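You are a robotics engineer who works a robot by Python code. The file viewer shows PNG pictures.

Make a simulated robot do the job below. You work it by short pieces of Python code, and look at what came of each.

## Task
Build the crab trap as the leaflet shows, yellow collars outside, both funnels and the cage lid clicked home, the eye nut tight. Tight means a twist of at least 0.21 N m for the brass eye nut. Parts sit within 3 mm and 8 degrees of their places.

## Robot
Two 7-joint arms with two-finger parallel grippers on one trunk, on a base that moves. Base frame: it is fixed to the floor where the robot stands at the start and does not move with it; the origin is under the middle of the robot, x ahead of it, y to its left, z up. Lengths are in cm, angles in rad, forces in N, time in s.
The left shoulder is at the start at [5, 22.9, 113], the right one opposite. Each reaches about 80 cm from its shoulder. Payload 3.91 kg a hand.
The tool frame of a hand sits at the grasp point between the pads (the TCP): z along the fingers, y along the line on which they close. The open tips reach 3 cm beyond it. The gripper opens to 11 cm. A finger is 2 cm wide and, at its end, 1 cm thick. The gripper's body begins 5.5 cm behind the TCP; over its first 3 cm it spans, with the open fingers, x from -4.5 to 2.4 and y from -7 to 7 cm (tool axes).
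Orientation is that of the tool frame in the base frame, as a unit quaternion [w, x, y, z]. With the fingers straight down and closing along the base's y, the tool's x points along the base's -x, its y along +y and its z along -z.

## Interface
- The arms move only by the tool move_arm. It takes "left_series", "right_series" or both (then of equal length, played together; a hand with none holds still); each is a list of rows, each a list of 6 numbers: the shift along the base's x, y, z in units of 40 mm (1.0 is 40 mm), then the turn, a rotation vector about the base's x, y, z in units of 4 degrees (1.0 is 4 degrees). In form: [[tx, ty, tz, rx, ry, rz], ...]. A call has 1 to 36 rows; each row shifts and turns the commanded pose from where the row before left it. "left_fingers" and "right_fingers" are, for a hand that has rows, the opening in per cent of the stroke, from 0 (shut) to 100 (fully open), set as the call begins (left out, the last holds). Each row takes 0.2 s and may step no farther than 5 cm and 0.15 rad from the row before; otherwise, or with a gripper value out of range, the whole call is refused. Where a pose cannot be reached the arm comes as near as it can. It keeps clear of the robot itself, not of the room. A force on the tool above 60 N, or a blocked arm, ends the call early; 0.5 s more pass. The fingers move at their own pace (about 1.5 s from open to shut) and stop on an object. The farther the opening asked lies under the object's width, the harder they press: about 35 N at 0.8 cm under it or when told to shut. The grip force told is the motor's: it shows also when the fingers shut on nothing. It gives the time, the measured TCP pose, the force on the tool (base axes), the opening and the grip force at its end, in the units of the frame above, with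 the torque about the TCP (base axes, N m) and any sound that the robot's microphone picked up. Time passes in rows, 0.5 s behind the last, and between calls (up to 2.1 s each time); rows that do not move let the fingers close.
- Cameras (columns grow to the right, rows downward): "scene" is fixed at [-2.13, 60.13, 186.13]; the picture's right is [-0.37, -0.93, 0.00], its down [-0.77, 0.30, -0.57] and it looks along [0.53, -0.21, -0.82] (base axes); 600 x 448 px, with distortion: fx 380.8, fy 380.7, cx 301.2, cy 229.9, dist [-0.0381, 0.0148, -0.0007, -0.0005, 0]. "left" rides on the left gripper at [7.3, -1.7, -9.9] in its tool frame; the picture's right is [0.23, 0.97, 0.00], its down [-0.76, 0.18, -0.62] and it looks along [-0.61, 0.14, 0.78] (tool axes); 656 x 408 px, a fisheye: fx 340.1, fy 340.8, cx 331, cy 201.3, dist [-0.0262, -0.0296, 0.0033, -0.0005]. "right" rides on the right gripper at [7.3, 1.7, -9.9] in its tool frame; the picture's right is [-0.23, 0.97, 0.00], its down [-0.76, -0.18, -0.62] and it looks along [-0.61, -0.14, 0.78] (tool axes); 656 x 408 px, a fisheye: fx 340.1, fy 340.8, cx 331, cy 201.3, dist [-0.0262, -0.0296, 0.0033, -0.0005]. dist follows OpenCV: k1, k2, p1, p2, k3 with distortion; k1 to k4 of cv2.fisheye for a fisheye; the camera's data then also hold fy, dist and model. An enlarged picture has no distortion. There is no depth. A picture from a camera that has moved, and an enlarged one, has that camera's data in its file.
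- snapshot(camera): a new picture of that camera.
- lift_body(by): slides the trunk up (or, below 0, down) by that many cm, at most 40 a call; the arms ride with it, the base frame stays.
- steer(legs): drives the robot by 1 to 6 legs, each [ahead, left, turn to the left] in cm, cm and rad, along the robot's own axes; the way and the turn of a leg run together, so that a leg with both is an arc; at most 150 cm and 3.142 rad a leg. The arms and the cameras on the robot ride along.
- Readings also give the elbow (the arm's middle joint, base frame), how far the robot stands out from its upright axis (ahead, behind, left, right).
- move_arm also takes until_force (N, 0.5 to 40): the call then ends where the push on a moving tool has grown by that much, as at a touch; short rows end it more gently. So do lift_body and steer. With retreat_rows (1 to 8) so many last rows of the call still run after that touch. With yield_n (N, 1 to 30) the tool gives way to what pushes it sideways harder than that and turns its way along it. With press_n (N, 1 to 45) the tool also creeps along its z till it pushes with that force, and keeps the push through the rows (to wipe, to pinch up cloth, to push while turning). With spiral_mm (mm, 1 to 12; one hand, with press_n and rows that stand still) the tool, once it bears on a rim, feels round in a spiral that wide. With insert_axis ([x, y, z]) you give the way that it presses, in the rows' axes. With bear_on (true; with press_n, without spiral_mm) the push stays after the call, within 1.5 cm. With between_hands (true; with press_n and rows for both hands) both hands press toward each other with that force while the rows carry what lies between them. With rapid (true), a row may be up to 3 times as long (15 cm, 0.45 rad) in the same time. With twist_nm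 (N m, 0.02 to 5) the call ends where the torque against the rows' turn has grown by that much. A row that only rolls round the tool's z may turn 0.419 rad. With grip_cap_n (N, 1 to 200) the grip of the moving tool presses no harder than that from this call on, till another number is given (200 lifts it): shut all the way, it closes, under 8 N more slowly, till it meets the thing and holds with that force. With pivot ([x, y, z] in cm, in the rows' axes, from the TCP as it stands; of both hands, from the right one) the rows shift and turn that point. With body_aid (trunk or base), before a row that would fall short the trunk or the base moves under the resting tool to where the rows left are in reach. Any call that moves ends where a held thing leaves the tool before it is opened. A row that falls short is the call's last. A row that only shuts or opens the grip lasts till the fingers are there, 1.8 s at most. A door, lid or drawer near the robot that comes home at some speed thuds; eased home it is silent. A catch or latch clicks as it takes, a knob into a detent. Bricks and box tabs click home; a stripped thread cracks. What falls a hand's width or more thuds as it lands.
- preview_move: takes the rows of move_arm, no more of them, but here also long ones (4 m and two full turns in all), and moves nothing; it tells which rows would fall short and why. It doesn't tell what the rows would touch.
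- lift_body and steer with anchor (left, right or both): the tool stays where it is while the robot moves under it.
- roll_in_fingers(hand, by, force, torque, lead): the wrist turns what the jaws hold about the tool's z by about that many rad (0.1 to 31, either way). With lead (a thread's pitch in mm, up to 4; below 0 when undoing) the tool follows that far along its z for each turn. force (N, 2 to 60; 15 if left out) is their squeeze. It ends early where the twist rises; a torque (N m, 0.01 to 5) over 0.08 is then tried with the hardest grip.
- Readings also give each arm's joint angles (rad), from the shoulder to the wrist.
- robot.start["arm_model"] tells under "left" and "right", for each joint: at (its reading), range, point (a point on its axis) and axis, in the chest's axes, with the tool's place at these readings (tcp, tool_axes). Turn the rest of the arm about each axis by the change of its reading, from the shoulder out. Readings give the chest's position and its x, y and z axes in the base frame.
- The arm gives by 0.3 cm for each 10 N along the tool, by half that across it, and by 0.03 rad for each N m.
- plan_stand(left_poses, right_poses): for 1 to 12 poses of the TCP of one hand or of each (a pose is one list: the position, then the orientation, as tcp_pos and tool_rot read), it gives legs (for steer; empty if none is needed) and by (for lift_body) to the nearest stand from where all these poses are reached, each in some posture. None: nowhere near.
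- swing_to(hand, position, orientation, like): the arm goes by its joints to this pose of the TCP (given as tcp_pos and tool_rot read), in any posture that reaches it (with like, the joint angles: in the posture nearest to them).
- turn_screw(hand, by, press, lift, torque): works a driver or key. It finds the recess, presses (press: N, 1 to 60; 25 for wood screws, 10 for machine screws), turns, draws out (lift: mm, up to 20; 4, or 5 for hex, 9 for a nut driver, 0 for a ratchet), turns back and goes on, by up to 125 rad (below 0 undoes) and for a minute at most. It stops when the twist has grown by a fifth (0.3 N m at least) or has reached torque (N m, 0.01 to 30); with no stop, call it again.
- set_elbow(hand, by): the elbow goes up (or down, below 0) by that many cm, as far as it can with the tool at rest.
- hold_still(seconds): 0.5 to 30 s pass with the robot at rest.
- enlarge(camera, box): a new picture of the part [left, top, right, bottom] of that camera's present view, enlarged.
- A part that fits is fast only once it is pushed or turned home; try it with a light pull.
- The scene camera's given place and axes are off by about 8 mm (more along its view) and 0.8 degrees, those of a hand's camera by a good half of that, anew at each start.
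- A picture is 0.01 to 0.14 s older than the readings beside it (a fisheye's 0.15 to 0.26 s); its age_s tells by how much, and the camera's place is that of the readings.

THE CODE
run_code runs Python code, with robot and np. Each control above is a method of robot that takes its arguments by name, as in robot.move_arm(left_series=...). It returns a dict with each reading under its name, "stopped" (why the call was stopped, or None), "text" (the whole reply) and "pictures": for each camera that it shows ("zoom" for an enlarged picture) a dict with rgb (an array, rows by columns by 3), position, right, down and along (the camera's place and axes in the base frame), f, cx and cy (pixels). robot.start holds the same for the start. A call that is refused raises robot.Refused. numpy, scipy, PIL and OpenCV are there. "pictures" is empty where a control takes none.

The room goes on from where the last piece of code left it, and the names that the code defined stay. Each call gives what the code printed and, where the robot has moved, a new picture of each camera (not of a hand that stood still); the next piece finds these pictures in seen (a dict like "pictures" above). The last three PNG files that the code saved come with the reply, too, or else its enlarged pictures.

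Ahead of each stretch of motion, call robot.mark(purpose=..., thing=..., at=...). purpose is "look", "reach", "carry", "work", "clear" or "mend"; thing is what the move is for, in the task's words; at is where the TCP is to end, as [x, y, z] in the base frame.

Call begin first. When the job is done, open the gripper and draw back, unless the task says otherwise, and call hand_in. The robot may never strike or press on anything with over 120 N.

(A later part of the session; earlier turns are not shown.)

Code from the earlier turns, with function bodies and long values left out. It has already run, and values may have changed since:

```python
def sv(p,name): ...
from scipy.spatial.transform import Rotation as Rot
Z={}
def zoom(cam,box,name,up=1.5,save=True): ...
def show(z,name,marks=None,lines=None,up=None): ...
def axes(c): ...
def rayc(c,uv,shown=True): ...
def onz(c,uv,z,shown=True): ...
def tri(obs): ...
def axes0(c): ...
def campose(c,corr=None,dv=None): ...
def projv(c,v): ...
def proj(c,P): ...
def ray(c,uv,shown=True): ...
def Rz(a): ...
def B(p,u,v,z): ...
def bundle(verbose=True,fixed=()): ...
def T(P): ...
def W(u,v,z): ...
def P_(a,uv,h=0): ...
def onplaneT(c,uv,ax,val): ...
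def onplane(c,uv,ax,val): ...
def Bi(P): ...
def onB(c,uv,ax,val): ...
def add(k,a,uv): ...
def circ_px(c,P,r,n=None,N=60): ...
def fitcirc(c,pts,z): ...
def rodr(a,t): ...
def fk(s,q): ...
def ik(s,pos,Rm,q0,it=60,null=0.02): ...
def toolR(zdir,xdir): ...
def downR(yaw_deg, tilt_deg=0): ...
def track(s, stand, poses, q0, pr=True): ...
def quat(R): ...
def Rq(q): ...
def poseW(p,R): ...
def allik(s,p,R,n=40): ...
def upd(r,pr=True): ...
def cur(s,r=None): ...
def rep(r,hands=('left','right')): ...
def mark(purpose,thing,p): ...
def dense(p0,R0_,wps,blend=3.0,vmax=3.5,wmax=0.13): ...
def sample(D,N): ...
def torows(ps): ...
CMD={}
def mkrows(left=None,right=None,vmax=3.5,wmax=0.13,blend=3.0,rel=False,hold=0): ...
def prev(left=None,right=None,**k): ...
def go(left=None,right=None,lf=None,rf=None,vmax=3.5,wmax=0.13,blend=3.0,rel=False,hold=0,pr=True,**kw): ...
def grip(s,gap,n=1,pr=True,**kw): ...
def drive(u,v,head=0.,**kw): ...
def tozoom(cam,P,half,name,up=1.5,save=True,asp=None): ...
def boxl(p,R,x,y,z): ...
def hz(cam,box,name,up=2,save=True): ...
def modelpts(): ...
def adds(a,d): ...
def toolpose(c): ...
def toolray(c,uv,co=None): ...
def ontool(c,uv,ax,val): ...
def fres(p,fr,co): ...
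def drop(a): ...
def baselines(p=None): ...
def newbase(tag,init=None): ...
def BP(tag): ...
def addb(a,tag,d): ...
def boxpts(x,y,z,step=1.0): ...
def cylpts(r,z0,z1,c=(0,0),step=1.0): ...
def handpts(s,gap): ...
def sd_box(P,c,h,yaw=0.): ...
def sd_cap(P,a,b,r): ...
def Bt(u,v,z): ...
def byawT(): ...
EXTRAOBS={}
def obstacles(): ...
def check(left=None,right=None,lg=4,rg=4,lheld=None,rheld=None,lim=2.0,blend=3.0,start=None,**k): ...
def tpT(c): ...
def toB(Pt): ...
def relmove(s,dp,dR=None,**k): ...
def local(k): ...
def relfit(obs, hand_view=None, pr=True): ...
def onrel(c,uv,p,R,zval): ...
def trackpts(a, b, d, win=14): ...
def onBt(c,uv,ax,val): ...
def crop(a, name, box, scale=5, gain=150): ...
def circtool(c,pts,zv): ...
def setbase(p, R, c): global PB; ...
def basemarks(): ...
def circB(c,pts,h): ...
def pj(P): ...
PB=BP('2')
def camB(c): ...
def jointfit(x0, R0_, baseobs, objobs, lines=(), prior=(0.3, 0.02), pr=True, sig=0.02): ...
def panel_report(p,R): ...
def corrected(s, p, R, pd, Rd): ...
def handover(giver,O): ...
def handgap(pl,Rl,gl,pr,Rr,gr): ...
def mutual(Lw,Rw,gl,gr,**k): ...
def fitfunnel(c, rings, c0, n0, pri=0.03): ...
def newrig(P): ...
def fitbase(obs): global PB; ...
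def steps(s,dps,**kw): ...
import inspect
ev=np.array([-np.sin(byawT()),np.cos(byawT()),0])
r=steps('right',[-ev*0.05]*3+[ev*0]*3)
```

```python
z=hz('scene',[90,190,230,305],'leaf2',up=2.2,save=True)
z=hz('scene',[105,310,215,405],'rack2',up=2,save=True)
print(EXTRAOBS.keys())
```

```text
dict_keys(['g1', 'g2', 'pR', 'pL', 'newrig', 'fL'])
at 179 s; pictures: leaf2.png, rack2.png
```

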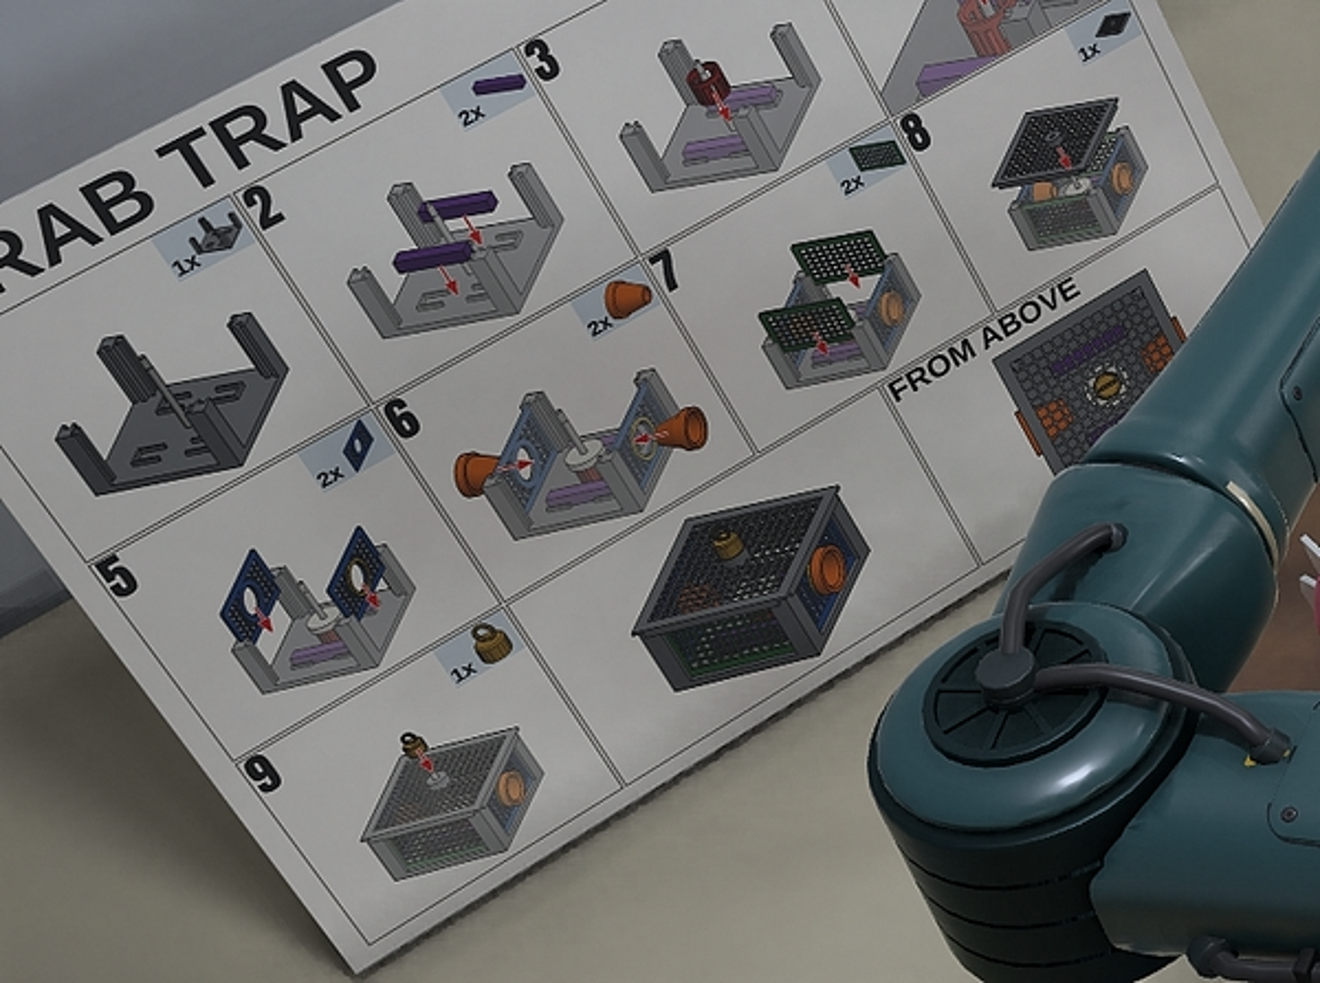

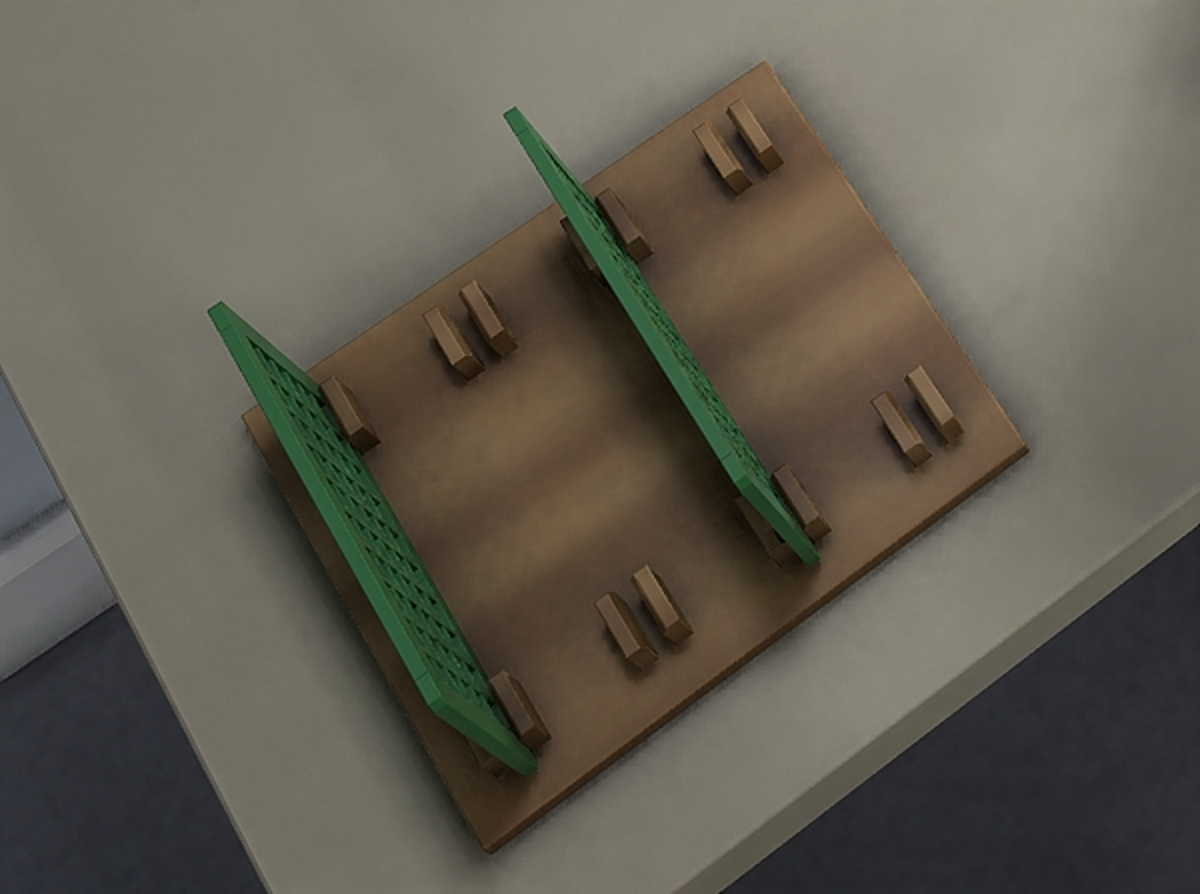

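```python
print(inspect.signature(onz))
for nm,uv in [('g1far',(511,111)),('g1near',(745,481)),('g2far',(215,307)),('g2near',(435,701))]:
    try: print(nm,onz(Z['rack2'],uv,85.9))
    except Exception as e: print(e); print(nm,onz('rack2',uv,85.9))
for k,v in EXTRAOBS.items():
    print(k,type(v), np.shape(v) if not callable(v) else '', (np.min(v,0),np.max(v,0)) if isinstance(v,np.ndarray) and v.ndim==2 else v)
f=check; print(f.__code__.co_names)
```

```text
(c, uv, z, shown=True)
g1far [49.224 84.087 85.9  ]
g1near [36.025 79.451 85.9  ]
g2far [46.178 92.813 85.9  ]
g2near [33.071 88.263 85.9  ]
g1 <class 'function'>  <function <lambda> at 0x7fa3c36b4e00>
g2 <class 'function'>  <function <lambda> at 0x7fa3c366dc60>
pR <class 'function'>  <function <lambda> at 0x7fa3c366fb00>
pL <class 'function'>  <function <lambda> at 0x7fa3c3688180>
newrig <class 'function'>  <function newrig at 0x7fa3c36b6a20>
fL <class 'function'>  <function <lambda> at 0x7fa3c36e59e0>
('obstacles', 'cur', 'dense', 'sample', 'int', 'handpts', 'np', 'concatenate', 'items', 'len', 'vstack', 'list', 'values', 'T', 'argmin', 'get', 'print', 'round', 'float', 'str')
at 179 s; pictures: none, as the robot has not moved
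```

```python
for nm,uv in [('g1far',(511,111)),('g1near',(745,481)),('g2far',(215,307)),('g2near',(435,701))]:
    print(nm,T(onz(Z['rack2'],uv,85.9)))
ob=obstacles(); print(type(ob), list(ob.keys()))
by=np.degrees(byawT()); print(by)
pR,RR=CMD['right']; pL,RL=CMD['left']
Rlid=downR(155)
Lw=[(pL+1.0*ev+[0,0,0.8],RL,0.8),(np.array([77.5,19.5,94.]),downR(-80,12),4),(np.array([66,48,97.]),downR(-20),6),(np.array([63.43,63.29,94.]),downR(0),2),(np.array([63.43,63.29,90.5]),downR(0))]
Rw=[(pR-1.2*ev+[0,0,0.8],RR,0.8),(np.array([77.8,-8.0,97.]),downR(92),4),(np.array([80,-20,101.]),downR(130),5),(np.array([88,-22,100.]),Rlid)]
print(prev(Lw,Rw))
check(Lw,Rw,lg=3,rg=7.5)
print(mutual(Lw,Rw,3,7.5))
```

```text
g1far [73.986 63.4   85.9  ]
g1near [59.997 63.329 85.9  ]
g2far [73.957 72.643 85.9  ]
g2near [60.083 72.623 85.9  ]
<class 'dict'> ['postnl', 'postnr', 'postfl', 'postfr', 'rod', 'sfish0', 'sfish1', 'sfish2', 'sfish3', 'sfishc', 'blade0', 'blade1', 'blade2', 'blade3', 'sblock', 'newrig', 'tube', 'earboard', 'fish0', 'fish1', 'fish2', 'fish3', 'fish4', 'fish5', 'leafC', 'leafE', 'sill', 'wall', 'chest', 'g1', 'g2', 'pR', 'pL', 'fL']
-2.4976981899065254
rows 21 preview: every row is in reach
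None
left close: [('pL', 1.5, 'finger', [79, 16, 85]), ('fL', -1.2, 'finger', [79, 16, 85])]
right close: [('postnr', 1.4, 'finger', [78, -6, 84]), ('postfr', 1.3, 'finger', [78, -6, 84]), ('pR', 0.2, 'finger', [78, -6, 84])]
hands near: {}
{}
at 179 s; pictures: scene
```

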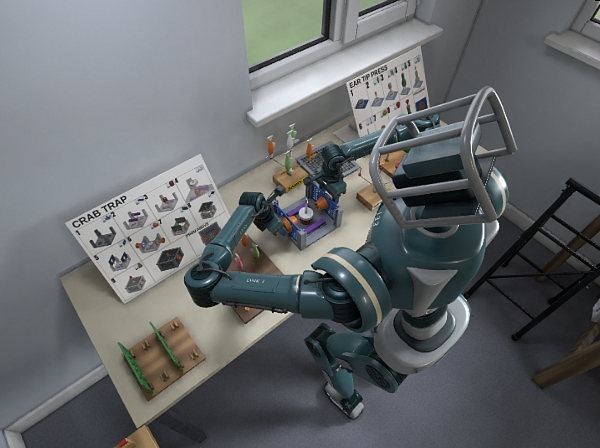

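```python
mark('clear','right funnel',np.array([88,-22,100.]))
r=go(right=[(CMD['right'][0]+0.12*ev,CMD['right'][1])],rf=7.5,rel=True,hold=2)
pR,RR=CMD['right']; pL,RL=CMD['left']
mark('reach','green panel',np.array([63.5,63.36,90.5]))
Lw=[(pL+1.3*ev+[0,0,0.8],RL,0.8),(np.array([77.5,19.5,94.]),downR(-80,12),4),(np.array([66,48,97.]),downR(-20),6),(np.array([63.5,63.36,94.]),downR(0),2),(np.array([63.5,63.36,90.5]),downR(0))]
Rw=[(pR-1.3*ev+[0,0,0.8],RR,0.8),(np.array([77.8,-8.0,97.]),downR(92),4),(np.array([80,-20,101.]),downR(130),5),(np.array([88,-22,100.]),Rlid)]
r=go(Lw,Rw,lf=2.6,hold=1)
print(r.get('heard'))
z=tozoom('scene',B(PB,0,0,5),48,'s46',up=2,save=True)
z=hz('left',[230,0,430,300],'l46',up=1.5,save=True)
```

```text
t 181.0 stopped: None chest [ 34.05    4.877 113.47 ]
 right: p[77.76 -5.88 83.99] x[0.049 0.999 0.004] z[ 0.005  0.003 -1.   ] F[-0.3 -0.1 -0.3] M[ 0.   -0.02  0.01] gap 7.47 grip 0.0 q[ 1.39  0.57 -1.67  1.77 -1.77  1.4  -0.3 ] el[ 66. -33. 108.]
 | right joints allow a turn about the tool's z of: [3.316, -2.618]
t 185.8 stopped: None chest [ 34.063   4.915 113.34 ]
 left: p[63.55 63.32 90.36] x[ 1.    -0.001  0.002] z[ 0.002 -0.002 -1.   ] F[ 0.1 -0.   0.1] M[0.03 0.03 0.01] gap 2.61 grip 0.1 q[ 1.68  1.8  -1.78  1.7  -1.61  1.48 -0.1 ] el[ 34.  58. 112.]
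 right: p[ 87.93 -22.12  99.94] x[-0.907  0.421  0.004] z[-0.004  0.001 -1.   ] F[-0.8 -0.2 -0.2] M[-0.01  0.01  0.03] gap 7.47 grip 0.0 q[ 1.65  0.77 -1.51  1.39 -1.54  1.69 -2.08] el[ 63. -38. 115.]
 | left joints allow a turn about the tool's z of: [2.793, -2.967] / right joints allow a turn about the tool's z of: [5.061, -0.873]
None
at 186 s; pictures: scene, right, left, s46.png, l46.png
```

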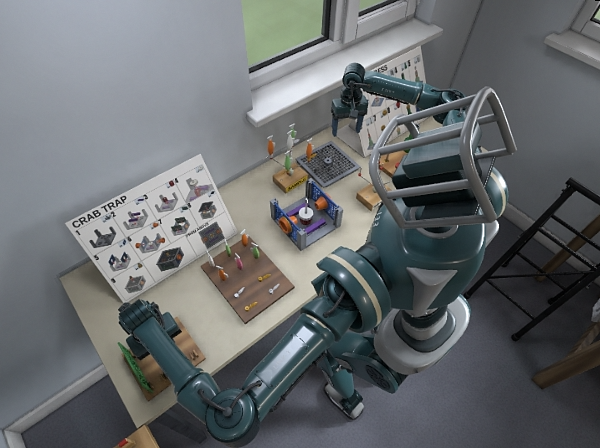

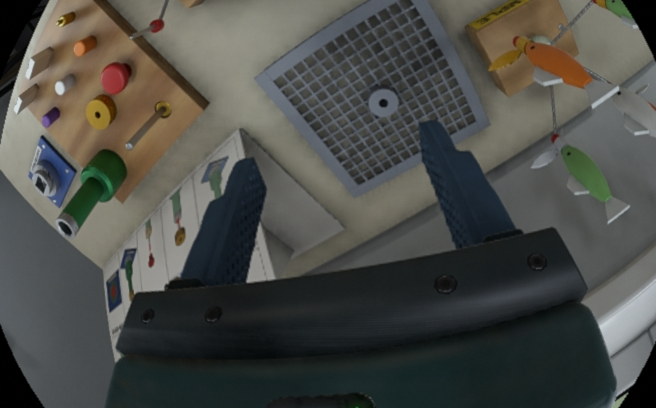

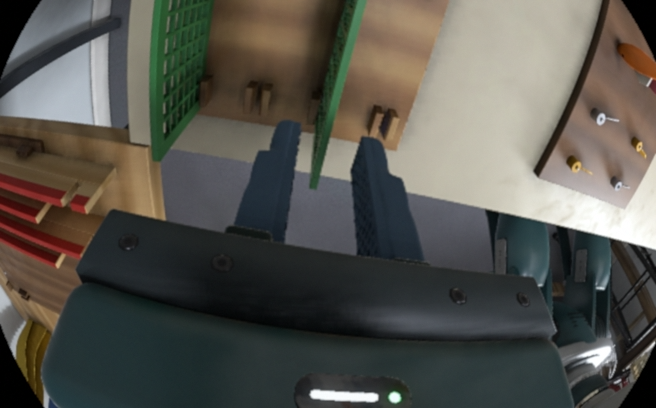

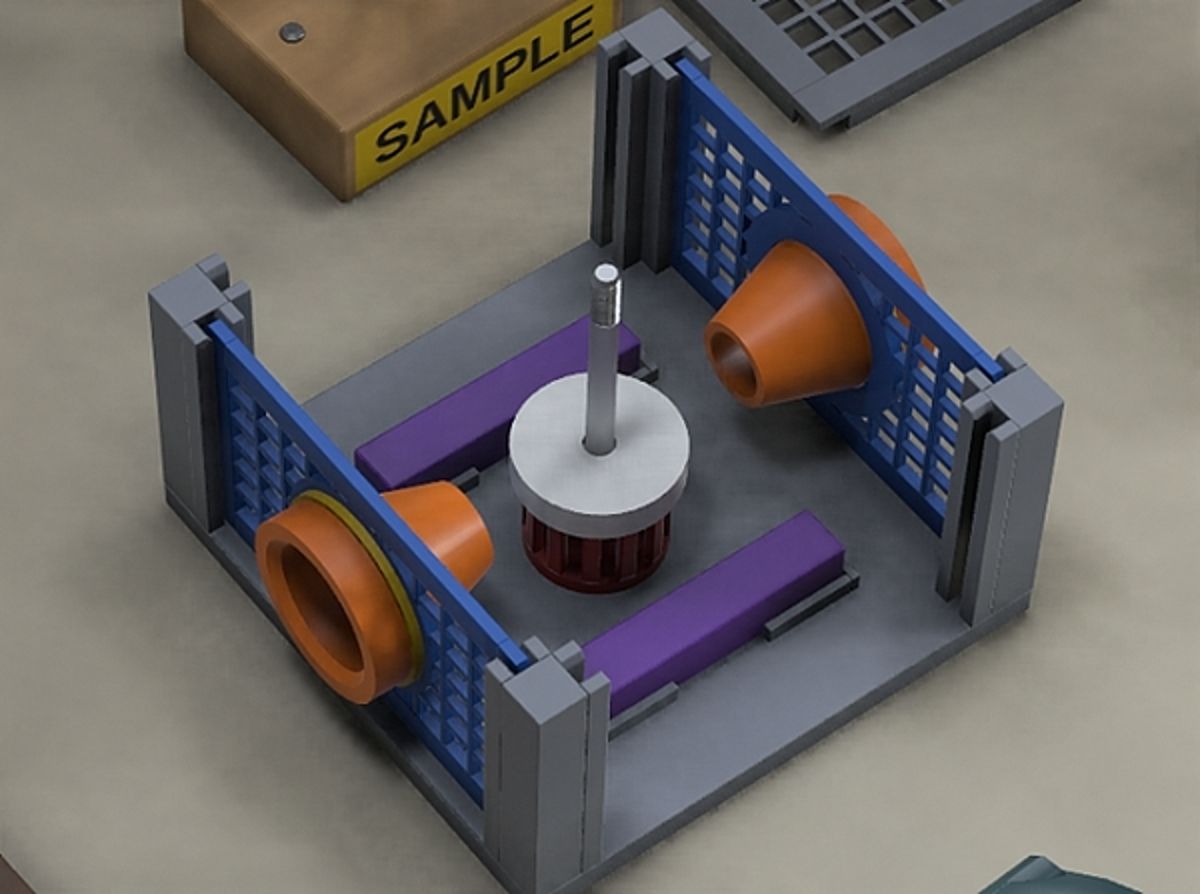

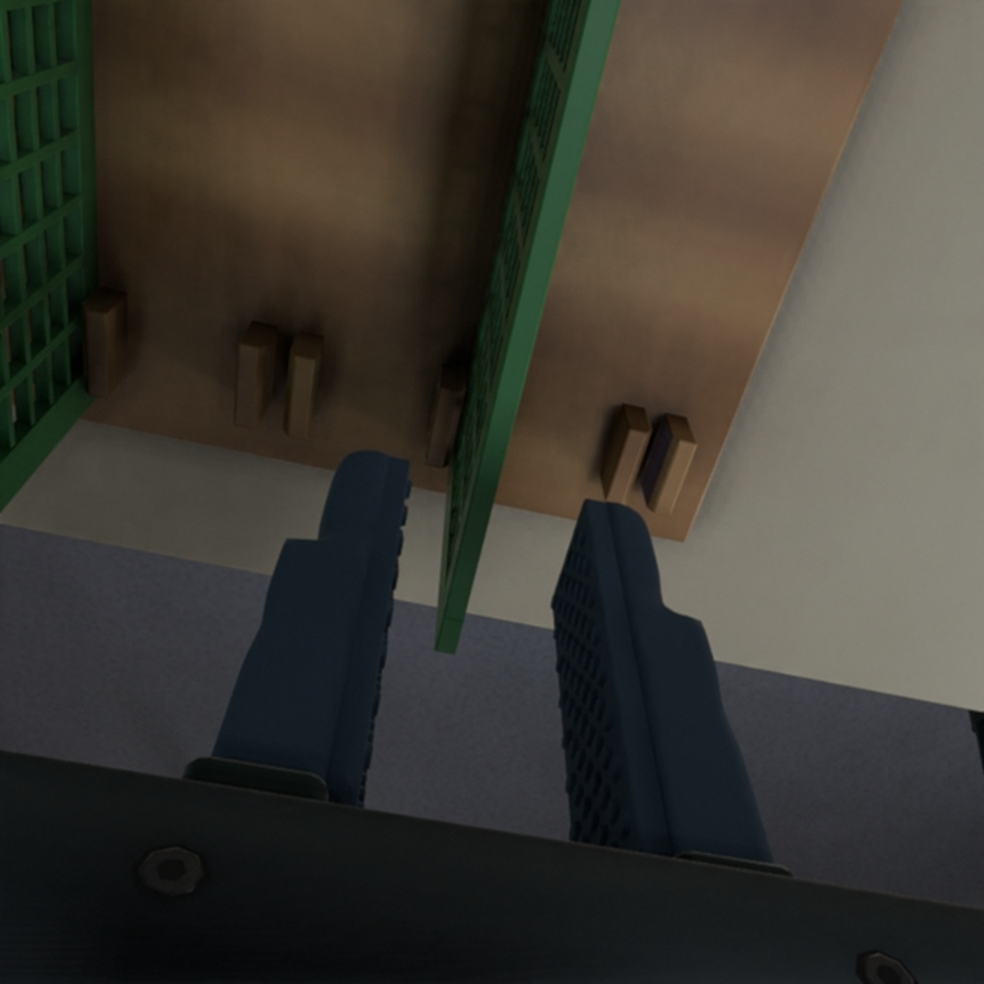

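```python
fitbase([('s46',{'rod':(606,273),'post_nr':(1064,402),'post_nl':(540,725),'post_fl':(148,293),'post_fr':(660,7)})])
for uv in [(446,653),(516,372),(604,0)]:
    print(T(onz(Z['l46'],uv,85.9)))
for uv in [(436,652),(456,654)]:
    print(T(onz(Z['l46'],uv,85.9)))
ev=np.array([-np.sin(byawT()),np.cos(byawT()),0]); eu=np.array([np.cos(byawT()),np.sin(byawT()),0]); by=np.degrees(byawT())
Rg=downR(by-90)
pg=Bt(7.99,3.5,0); print(pg)
EXTRAOBS.pop('g1',None)
hov=np.array([pg[0],pg[1],76.86+9.41+0.8+8.45+1.2]); print(hov)
start={'left':(np.array([63.5,63.36,87.1]),downR(0))}
Lw=[(np.array([63.5,63.36,99.5]),downR(0),3),(np.array([70,36,101.]),downR(-45),8),(np.array([pg[0]-2,pg[1]+5,101.]),downR(by-85),3),(np.array([pg[0],pg[1],99.5]),Rg,1),(hov,Rg)]
held=boxpts((-3.6,10.6),(-0.2,0.2),(1.2,9.65))
f=check; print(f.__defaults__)
try:
    check([(np.array([63.5,63.36,87.1]),downR(0),0)]+Lw+[(hov-[0,0,9.4],Rg)],None,lg=0.4,lheld=held)
except Exception as e: print('err',e)
print(prev([(np.array([63.5,63.36,87.1]),downR(0),0)]+Lw+[(hov-[0,0,9.4],Rg)],None))
```

```text
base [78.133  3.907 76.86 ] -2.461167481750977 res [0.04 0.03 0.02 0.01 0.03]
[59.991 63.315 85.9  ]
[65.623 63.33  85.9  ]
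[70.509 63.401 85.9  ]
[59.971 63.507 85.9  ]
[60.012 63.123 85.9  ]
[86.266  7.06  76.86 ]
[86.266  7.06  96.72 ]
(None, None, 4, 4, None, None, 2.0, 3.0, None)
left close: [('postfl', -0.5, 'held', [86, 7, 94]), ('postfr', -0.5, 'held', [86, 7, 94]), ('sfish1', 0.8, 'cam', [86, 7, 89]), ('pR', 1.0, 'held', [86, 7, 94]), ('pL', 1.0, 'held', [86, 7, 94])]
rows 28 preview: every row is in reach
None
at 186 s; pictures: scene
```

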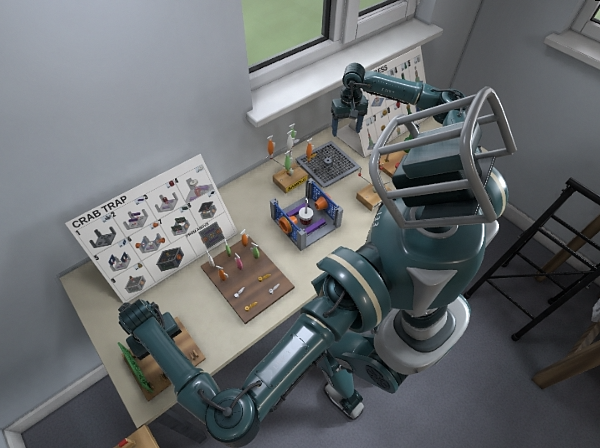

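```python
for off,tl in [(0,30),(0,35),(1,30),(1.5,25),(2,25),(2,30),(3.5,15),(3.5,25)]:
    Rg=downR(by-90,tl); pg=Bt(7.99,off,0); zs=76.86+0.8+8.45+1.0
    print(off,tl,end=' ')
    check([(np.array([pg[0],pg[1],zs+9.6]),Rg,0),(np.array([pg[0],pg[1],zs]),Rg)],None,lg=2.2,lim=3.0,start={'left':(np.array([pg[0],pg[1],zs+9.7]),Rg)}) if False else None
    ob=obstacles()
    best={}
    for dz in np.arange(0,10,0.5):
        P=np.array([pg[0],pg[1],zs+dz])
        hp=handpts('left',2.2) if False else None
    print()
    break
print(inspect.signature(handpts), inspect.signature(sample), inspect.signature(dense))
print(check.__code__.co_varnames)
z=tozoom('scene',W(92,2,92),30,'fish2',up=1.5,save=True)
```

```text
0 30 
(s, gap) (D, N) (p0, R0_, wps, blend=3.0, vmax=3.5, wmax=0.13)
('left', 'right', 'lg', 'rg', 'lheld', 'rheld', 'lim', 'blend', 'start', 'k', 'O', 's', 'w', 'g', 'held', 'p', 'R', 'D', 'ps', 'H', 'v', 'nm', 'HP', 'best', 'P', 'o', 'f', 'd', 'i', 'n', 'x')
at 186 s; pictures: fish2.png
```

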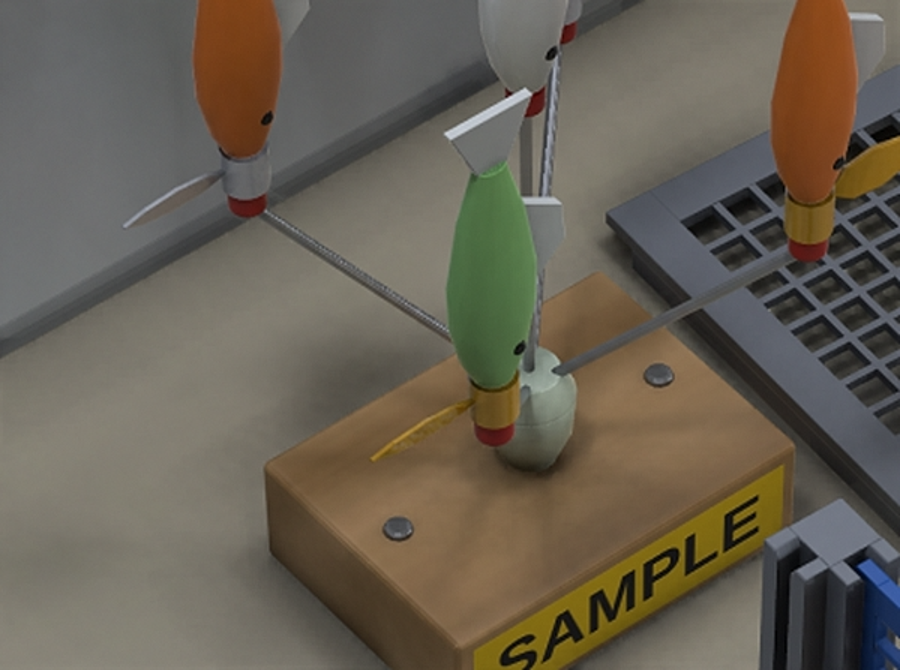

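```python
O=obstacles()
def clear_tab(s,poses,gap,keys=None,held=None):
    H=handpts(s,gap); out={}
    if held is not None: H=dict(H); H['held']=held
    for nm,HP in H.items():
        for p,R in poses:
            P=p+HP@R.T
            for o,f in O.items():
                if keys and not any(o.startswith(k) for k in keys): continue
                d=f(P).min()
                if d<out.get(o,(99,))[0]: out[o]=(round(float(d),1),nm,round(float(p[2]),1))
    return out
H=handpts('left',2.2); print({k:(v.min(0),v.max(0)) for k,v in H.items()})
for off,tl in [(0,30),(0,38),(1,30),(1.5,25),(2,25),(2,30),(3.5,0),(3.5,15),(3.5,25)]:
    Rg=downR(by-90,tl); pg=Bt(7.99,off,0); zs=76.86+0.8+8.45+1.0
    c=clear_tab('left',[(np.array([pg[0],pg[1],zs+dz]),Rg) for dz in np.arange(0,12,0.5)],2.2,['sfish','blade','post','pL','rod'])
    print(off,tl,{k:v for k,v in c.items() if v[0]<3.5})
```

```text
{'finger': (array([-1.4, -2.6, -5.5]), array([1.4, 2.6, 3. ])), 'body': (array([ -4.5,  -6. , -11. ]), array([ 2.4,  6. , -5.5])), 'wrist': (array([ -6.484,  -6.496, -24.   ]), array([  6.5  ,   6.496, -11.   ])), 'cam': (array([  3. ,  -4. , -13.5]), array([10.4,  0.2, -8.5]))}
0 30 {'sfish1': (-1.2, 'body', 87.1), 'sfish2': (0.6, 'wrist', 87.1), 'sfishc': (3.3, 'wrist', 87.1), 'blade1': (2.1, 'body', 87.1), 'blade2': (2.1, 'cam', 87.1)}
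0 38 {'sfish1': (-1.2, 'body', 87.1), 'sfish2': (-0.6, 'wrist', 87.1), 'sfishc': (3.4, 'wrist', 87.1), 'blade1': (2.0, 'body', 87.1), 'blade2': (2.1, 'cam', 89.1)}
1 30 {'postfl': (3.2, 'finger', 87.1), 'sfish1': (-1.2, 'body', 90.6), 'sfish2': (1.1, 'wrist', 87.1), 'sfishc': (3.4, 'wrist', 87.1), 'blade1': (1.6, 'body', 87.1), 'blade2': (2.1, 'cam', 87.1)}
1.5 25 {'postfl': (2.9, 'finger', 87.1), 'rod': (3.4, 'body', 87.1), 'sfish1': (-1.2, 'body', 87.1), 'sfish2': (1.2, 'cam', 87.1), 'blade1': (1.6, 'body', 87.1), 'blade2': (2.5, 'cam', 87.1)}
2 25 {'postfl': (2.4, 'finger', 87.1), 'rod': (3.2, 'body', 87.1), 'sfish1': (-1.2, 'body', 93.1), 'sfish2': (1.2, 'cam', 87.1), 'blade1': (1.6, 'body', 87.1), 'blade2': (2.7, 'cam', 87.1)}
2 30 {'postfl': (2.2, 'finger', 87.1), 'rod': (3.2, 'body', 87.1), 'sfish1': (-1.2, 'body', 88.6), 'sfish2': (1.2, 'cam', 87.1), 'blade1': (1.2, 'body', 87.1), 'blade2': (2.3, 'cam', 87.1), 'pL': (3.4, 'finger', 87.1)}
3.5 0 {'postfl': (1.7, 'finger', 87.1), 'sfish1': (0.8, 'cam', 88.6), 'blade1': (2.5, 'body', 87.1), 'pL': (2.9, 'finger', 87.1)}
3.5 15 {'postfl': (1.4, 'finger', 89.1), 'rod': (3.1, 'body', 87.1), 'sfish1': (-0.5, 'body', 87.6), 'sfish2': (2.0, 'cam', 87.1), 'blade1': (1.9, 'body', 87.1), 'pL': (2.5, 'finger', 87.1)}
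3.5 25 {'postfl': (0.9, 'finger', 87.1), 'rod': (2.7, 'body', 87.1), 'sfish1': (-1.2, 'body', 87.1), 'sfish2': (1.3, 'cam', 90.1), 'blade1': (1.3, 'body', 87.1), 'blade2': (3.4, 'cam', 87.1), 'pL': (2.1, 'finger', 87.1)}
at 186 s; pictures: none, as the robot has not moved
```

```python
print(downR(by-90,-30))
for off,tl in [(0,-30),(0,-38),(1,-30),(1.5,-25),(2,-25),(2,-30),(2,-35),(3.5,0),(3.5,-15),(3.5,-25)]:
    Rg=downR(by-90,tl); pg=Bt(7.99,off,0); zs=76.86+0.8+8.45+1.0
    c=clear_tab('left',[(np.array([pg[0],pg[1],zs+dz]),Rg) for dz in np.arange(0,12,0.5)],2.2,['sfish','blade','post','pL','rod'])
    print(off,tl,{k:v for k,v in c.items() if v[0]<3.5})
```

```text
[[-0.037 -0.999 -0.021]
 [-0.865  0.043 -0.5  ]
 [ 0.5    0.    -0.866]]
0 -30 {'postfl': (3.4, 'body', 87.1), 'sfish1': (1.0, 'cam', 87.1), 'blade1': (2.4, 'body', 87.1)}
0 -38 {'postfl': (2.4, 'body', 87.1), 'sfish1': (1.5, 'cam', 87.1), 'blade1': (2.4, 'body', 87.1), 'pL': (2.7, 'body', 87.1)}
1 -30 {'postfl': (3.4, 'body', 87.1), 'sfish1': (1.2, 'cam', 87.1), 'blade1': (2.8, 'finger', 91.1)}
1.5 -25 {'sfish1': (0.9, 'cam', 87.1), 'blade1': (2.7, 'finger', 87.6)}
2 -25 {'postfl': (3.1, 'finger', 87.1), 'sfish1': (1.0, 'cam', 87.1), 'blade1': (2.7, 'finger', 90.1)}
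2 -30 {'postfl': (3.0, 'finger', 87.1), 'sfish1': (1.4, 'cam', 87.1), 'blade1': (2.7, 'finger', 88.6)}
2 -35 {'postfl': (2.8, 'body', 87.1), 'sfish1': (2.0, 'cam', 87.1), 'blade1': (2.7, 'finger', 88.6), 'pL': (3.0, 'body', 87.1)}
3.5 0 {'postfl': (1.7, 'finger', 87.1), 'sfish1': (0.8, 'cam', 88.6), 'blade1': (2.5, 'body', 87.1), 'pL': (2.9, 'finger', 87.1)}
3.5 -15 {'postfl': (1.8, 'finger', 87.1), 'sfish1': (0.8, 'cam', 87.1), 'blade1': (2.9, 'finger', 90.6), 'pL': (3.0, 'finger', 87.1)}
3.5 -25 {'postfl': (1.8, 'finger', 87.1), 'sfish1': (1.3, 'cam', 87.1), 'blade1': (2.9, 'finger', 90.1), 'pL': (2.9, 'finger', 87.1)}
at 186 s; pictures: none, as the robot has not moved
```

```python
TL=-35
pk=np.array([65.0,63.34,86.9]); Rk=downR(0,TL)
Rg=downR(by-90,TL); pg=Bt(7.99,2.0,0); zs=76.86+0.8+8.45+1.0
hov=np.array([pg[0],pg[1],zs+8.61+0.8])
# panel points in tool frame
pp=boxpts((-7.1,7.1),(-0.2,0.2),(-8.45,0))+np.array([67.0,63.34,85.9])
held=(pp-pk)@Rk
Lw0=[(pk,Rk,0)]
Lw=[(np.array([65.0,63.34,99.0]),Rk,3),(np.array([71,36,100.5]),downR(-45,TL),8),(np.array([pg[0]-2.5,pg[1]+5,100.5]),downR(by-85,TL),3),(np.array([pg[0],pg[1],99.]),Rg,1),(hov,Rg)]
check(Lw0+Lw+[(hov-[0,0,9.4],Rg)],None,lg=0.4,lheld=held)
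print(prev(Lw0+Lw+[(hov-[0,0,9.4],Rg)],None))
print(mutual(Lw0+Lw+[(hov-[0,0,9.4],Rg)],[cur('right')],0.4,7.5))
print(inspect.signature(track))
```

```text
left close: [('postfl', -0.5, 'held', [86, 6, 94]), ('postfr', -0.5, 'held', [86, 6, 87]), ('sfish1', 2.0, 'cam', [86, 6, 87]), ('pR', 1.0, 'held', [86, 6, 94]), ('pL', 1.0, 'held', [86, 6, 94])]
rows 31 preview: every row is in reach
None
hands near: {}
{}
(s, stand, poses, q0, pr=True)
at 186 s; pictures: scene
```

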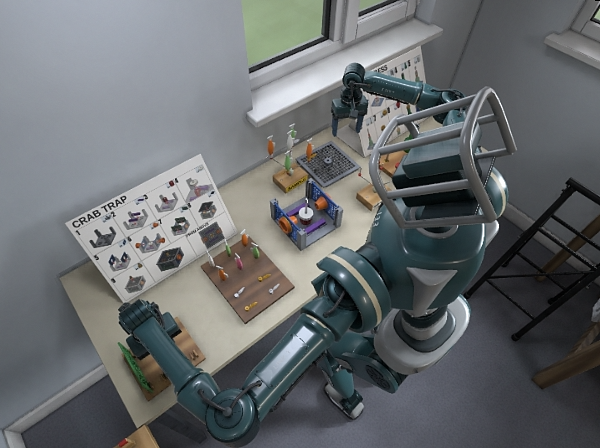

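```python
mark('reach','green panel',pk)
r=go(left=[(pk,Rk)],hold=1)
r=grip('left',0)
z=hz('left',[230,0,430,200],'l47',up=1.5,save=True)
```

```text
t 187.5 stopped: None chest [ 33.959   4.919 113.63 ]
 left: p[64.94 63.28 87.18] x[ 0.821 -0.002  0.571] z[ 0.571  0.    -0.821] F[-0.9 -0.  -0.1] M[-0.01 -0.01  0.01] gap 2.61 grip 0.0 q[ 1.82  2.08 -2.05  1.84 -1.6   0.76 -0.28] el[ 26.  56. 109.]
 | left joints allow a turn about the tool's z of: [2.618, -3.316]
t 188.3 stopped: None chest [ 33.949   4.923 113.63 ]
 left: p[64.93 63.27 87.19] x[ 0.821 -0.002  0.571] z[ 0.571  0.    -0.821] F[ 0.7  0.2 -0.8] M[-0.02 -0.    0.01] gap 0.31 grip 34.9 q[ 1.82  2.08 -2.05  1.84 -1.6   0.76 -0.28] el[ 26.  56. 109.]
 | left joints allow a turn about the tool's z of: [2.618, -3.316]
at 188 s; pictures: scene, left, l47.png
```

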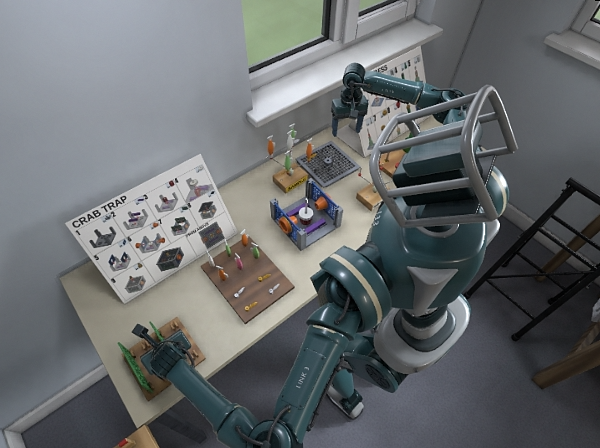

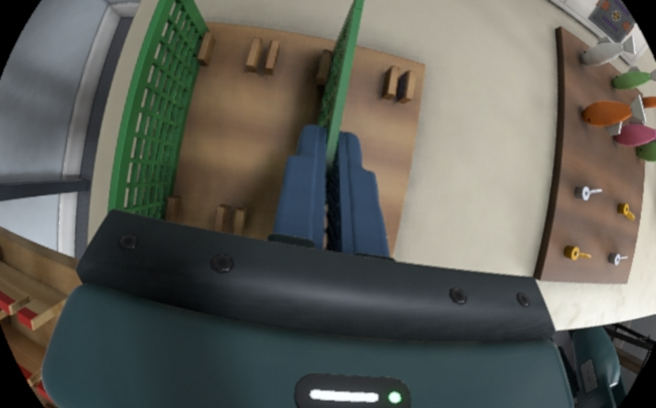

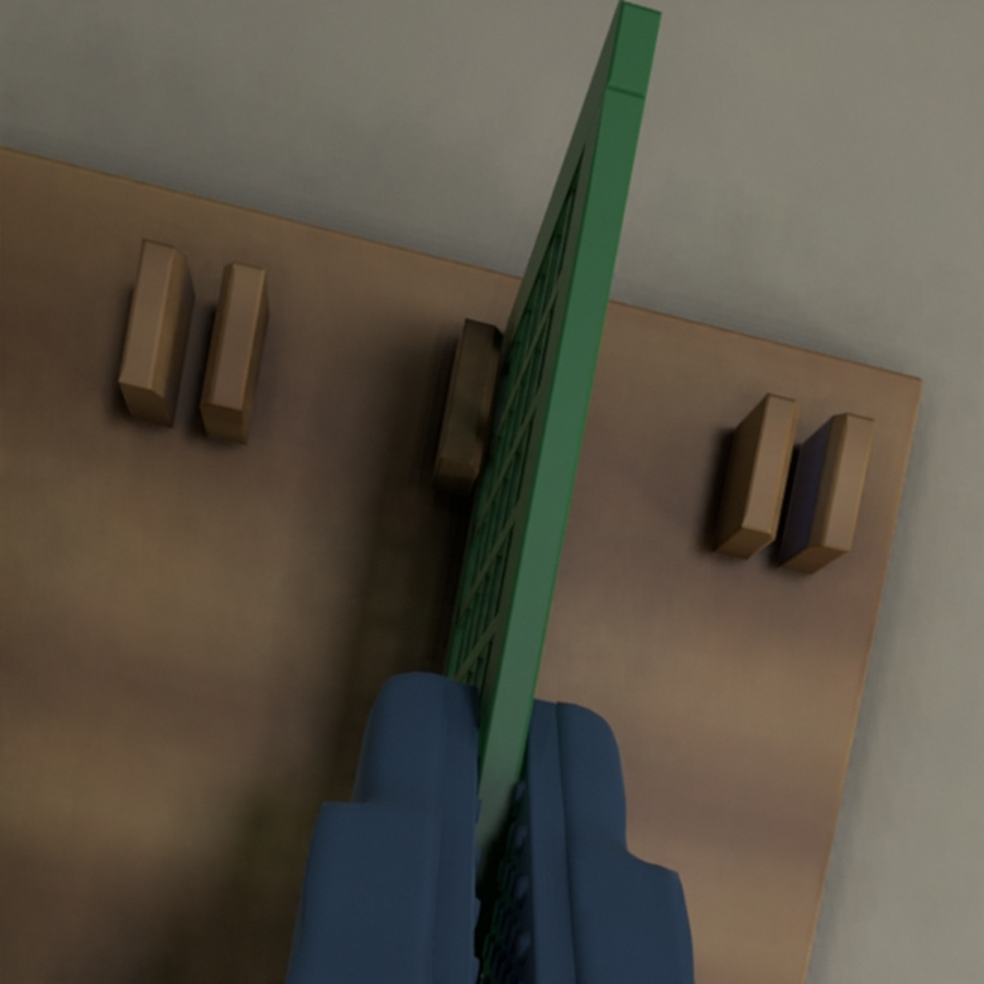

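```python
p0,R0=cur('left')
print([T(onz(Z['l47'],uv,85.9)) for uv in [(621,1),(661,13),(641,7),(503,760)]])
# panel frame (origin: middle of top edge; x along, y across, z up) in the tool frame
G1=dict(o=(np.array([67.0,63.30,85.9])-p0)@R0, R=R0.T@np.eye(3))
def toolfor(G,ptop,yawdeg):
    Rp=Rot.from_euler('z',yawdeg,degrees=True).as_matrix()
    Rt=Rp@G['R'].T
    return ptop-Rt@G['o'],Rt
top_seat=Bt(7.99,0,0.8+8.45)
hov,Rg=toolfor(G1,top_seat+[0,0,8.61+0.8],by-90)
print(hov,Rg)
mark('carry','green panel',hov-[0,0,9.4])
Lw=[(np.array([p0[0],p0[1],99.3]),R0,3),(np.array([71,36,100.8]),downR(-45,TL),8),(np.array([hov[0]-2.5,hov[1]+5,100.8]),downR(by-85,TL),3),(hov+[0,0,2.3],Rg,1),(hov,Rg)]
r=go(left=Lw,hold=2)
z=hz('left',[270,0,410,140],'l48',up=1.5,save=True)
z=tozoom('scene',B(PB,7.99,0,11),45,'s48',up=2,save=True)
```

```text
[array([74.023, 63.543, 85.9  ]), array([74.02 , 63.136, 85.9  ]), array([74.021, 63.34 , 85.9  ]), array([66.627, 63.292, 85.9  ])]
[86.177  5.628 96.81 ] [[-0.037 -0.999 -0.024]
 [-0.82   0.045 -0.571]
 [ 0.571 -0.001 -0.821]]
t 193.6 stopped: None chest [ 33.921   4.933 112.77 ]
 left: p[86.15  5.73 96.86] x[-0.031 -0.82   0.571] z[-0.026 -0.57  -0.821] F[0.1 1.2 0.1] M[-0.01  0.01  0.01] gap 0.33 grip 35.2 q[ 1.6   0.46 -1.64  1.41 -1.12  1.06 -0.78] el[ 68.  40. 114.]
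 | left joints allow a turn about the tool's z of: [2.269, -4.363]
at 194 s; pictures: scene, left, l48.png, s48.png
```

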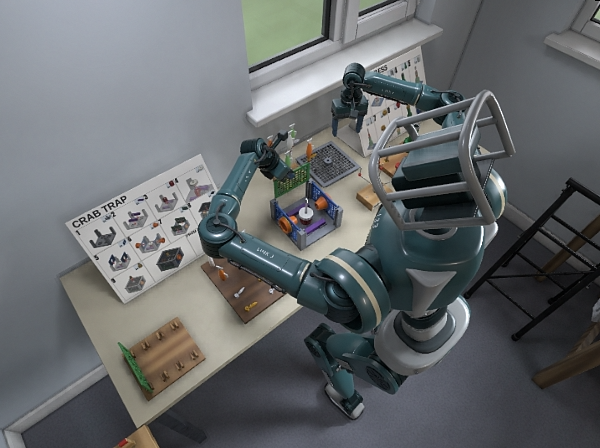

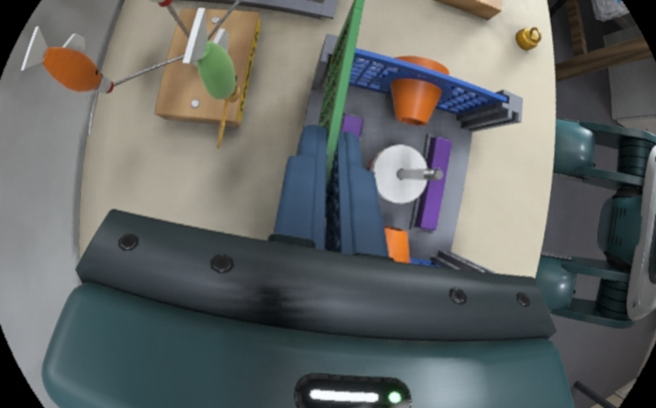

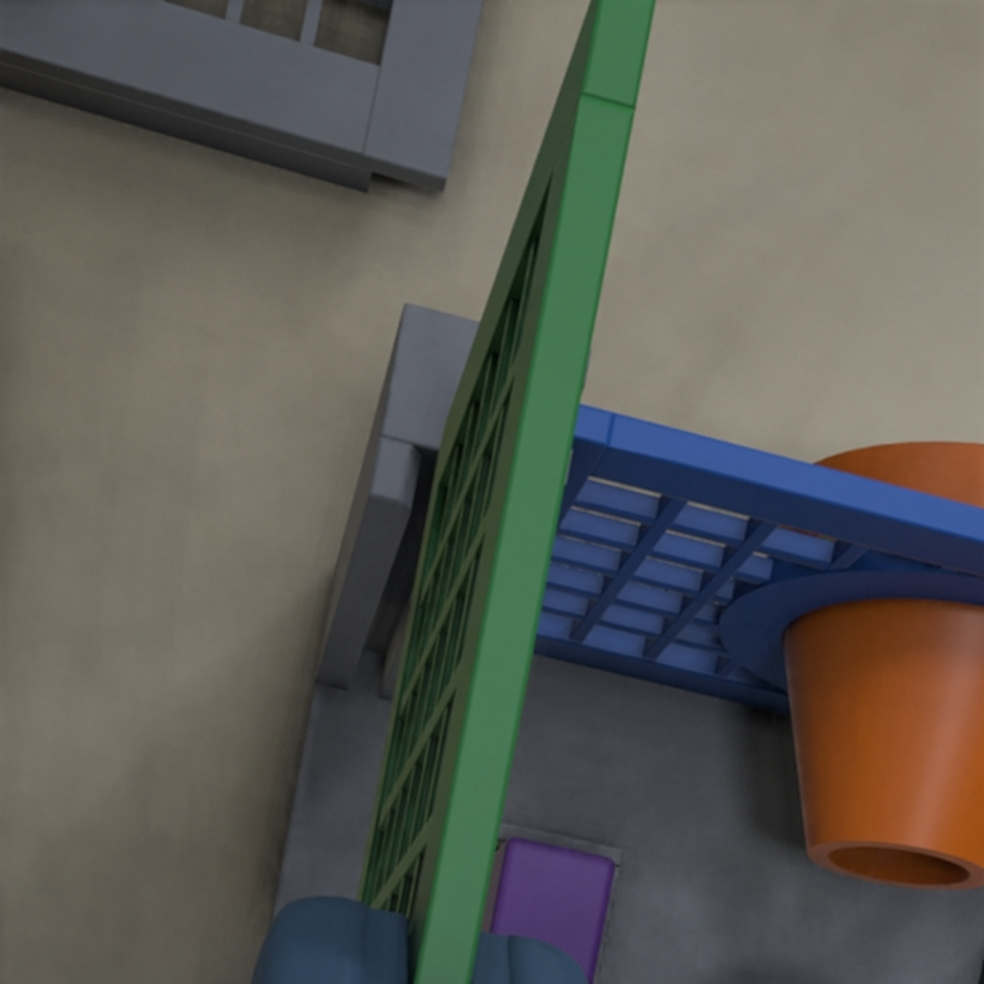

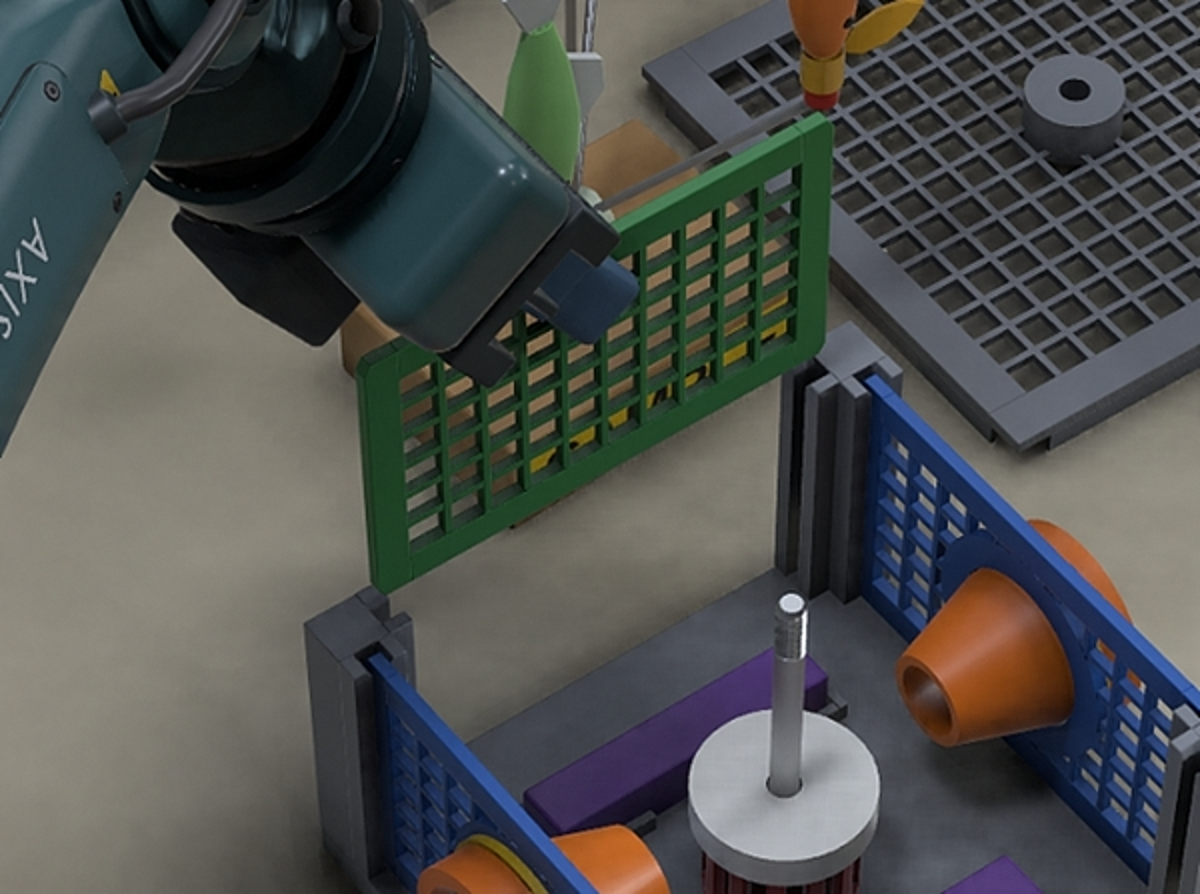

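```python
def rayT(c,uv):
    c=Z[c] if isinstance(c,str) else c
    o=T(np.array(c['position'])); P=T(onz(c,uv,o[2]-10)); d=P-o
    return o,d/np.linalg.norm(d)
def panelpose(G,s='left'):
    p,R=cur(s); return p+R@G['o'],R@G['R']
def panelmarks(pp,Rp):
    M=[]
    for sx in (-1,1):
        for sy in (-1,1):
            for (x,zz) in [(7.1-0.22,0),(7.1,-0.22),(7.1,-8.45+0.22),(7.1-0.22,-8.45)]:
                M.append(W(*(pp+Rp@np.array([sx*x,sy*0.2,zz]))))
    return M
pp,Rp=panelpose(G1); print(pp,toB(pp),Rot.from_matrix(Rp).as_euler('xyz',degrees=True))
bm=basemarks(); print(type(bm))
bm=list(bm.values()) if isinstance(bm,dict) else list(bm)
a=tozoom('scene',B(PB,7.99,7.1,9.8),12,'s48a',up=1.3,save=False)
b=tozoom('scene',B(PB,7.99,-7.1,9.8),12,'s48b',up=1.3,save=False)
show(Z['s48a'],'s48am',marks=bm+panelmarks(pp,Rp)); show(Z['s48b'],'s48bm',marks=bm+panelmarks(pp,Rp)); show(Z['l48'],'l48m',marks=bm+panelmarks(pp,Rp))
```

```text
[86.094  3.663 95.57 ] [ 7.964  0.098 18.709] [ -0.301   0.009 -92.25 ]
<class 'list'>
at 194 s; pictures: s48am.png, s48bm.png, l48m.png
```

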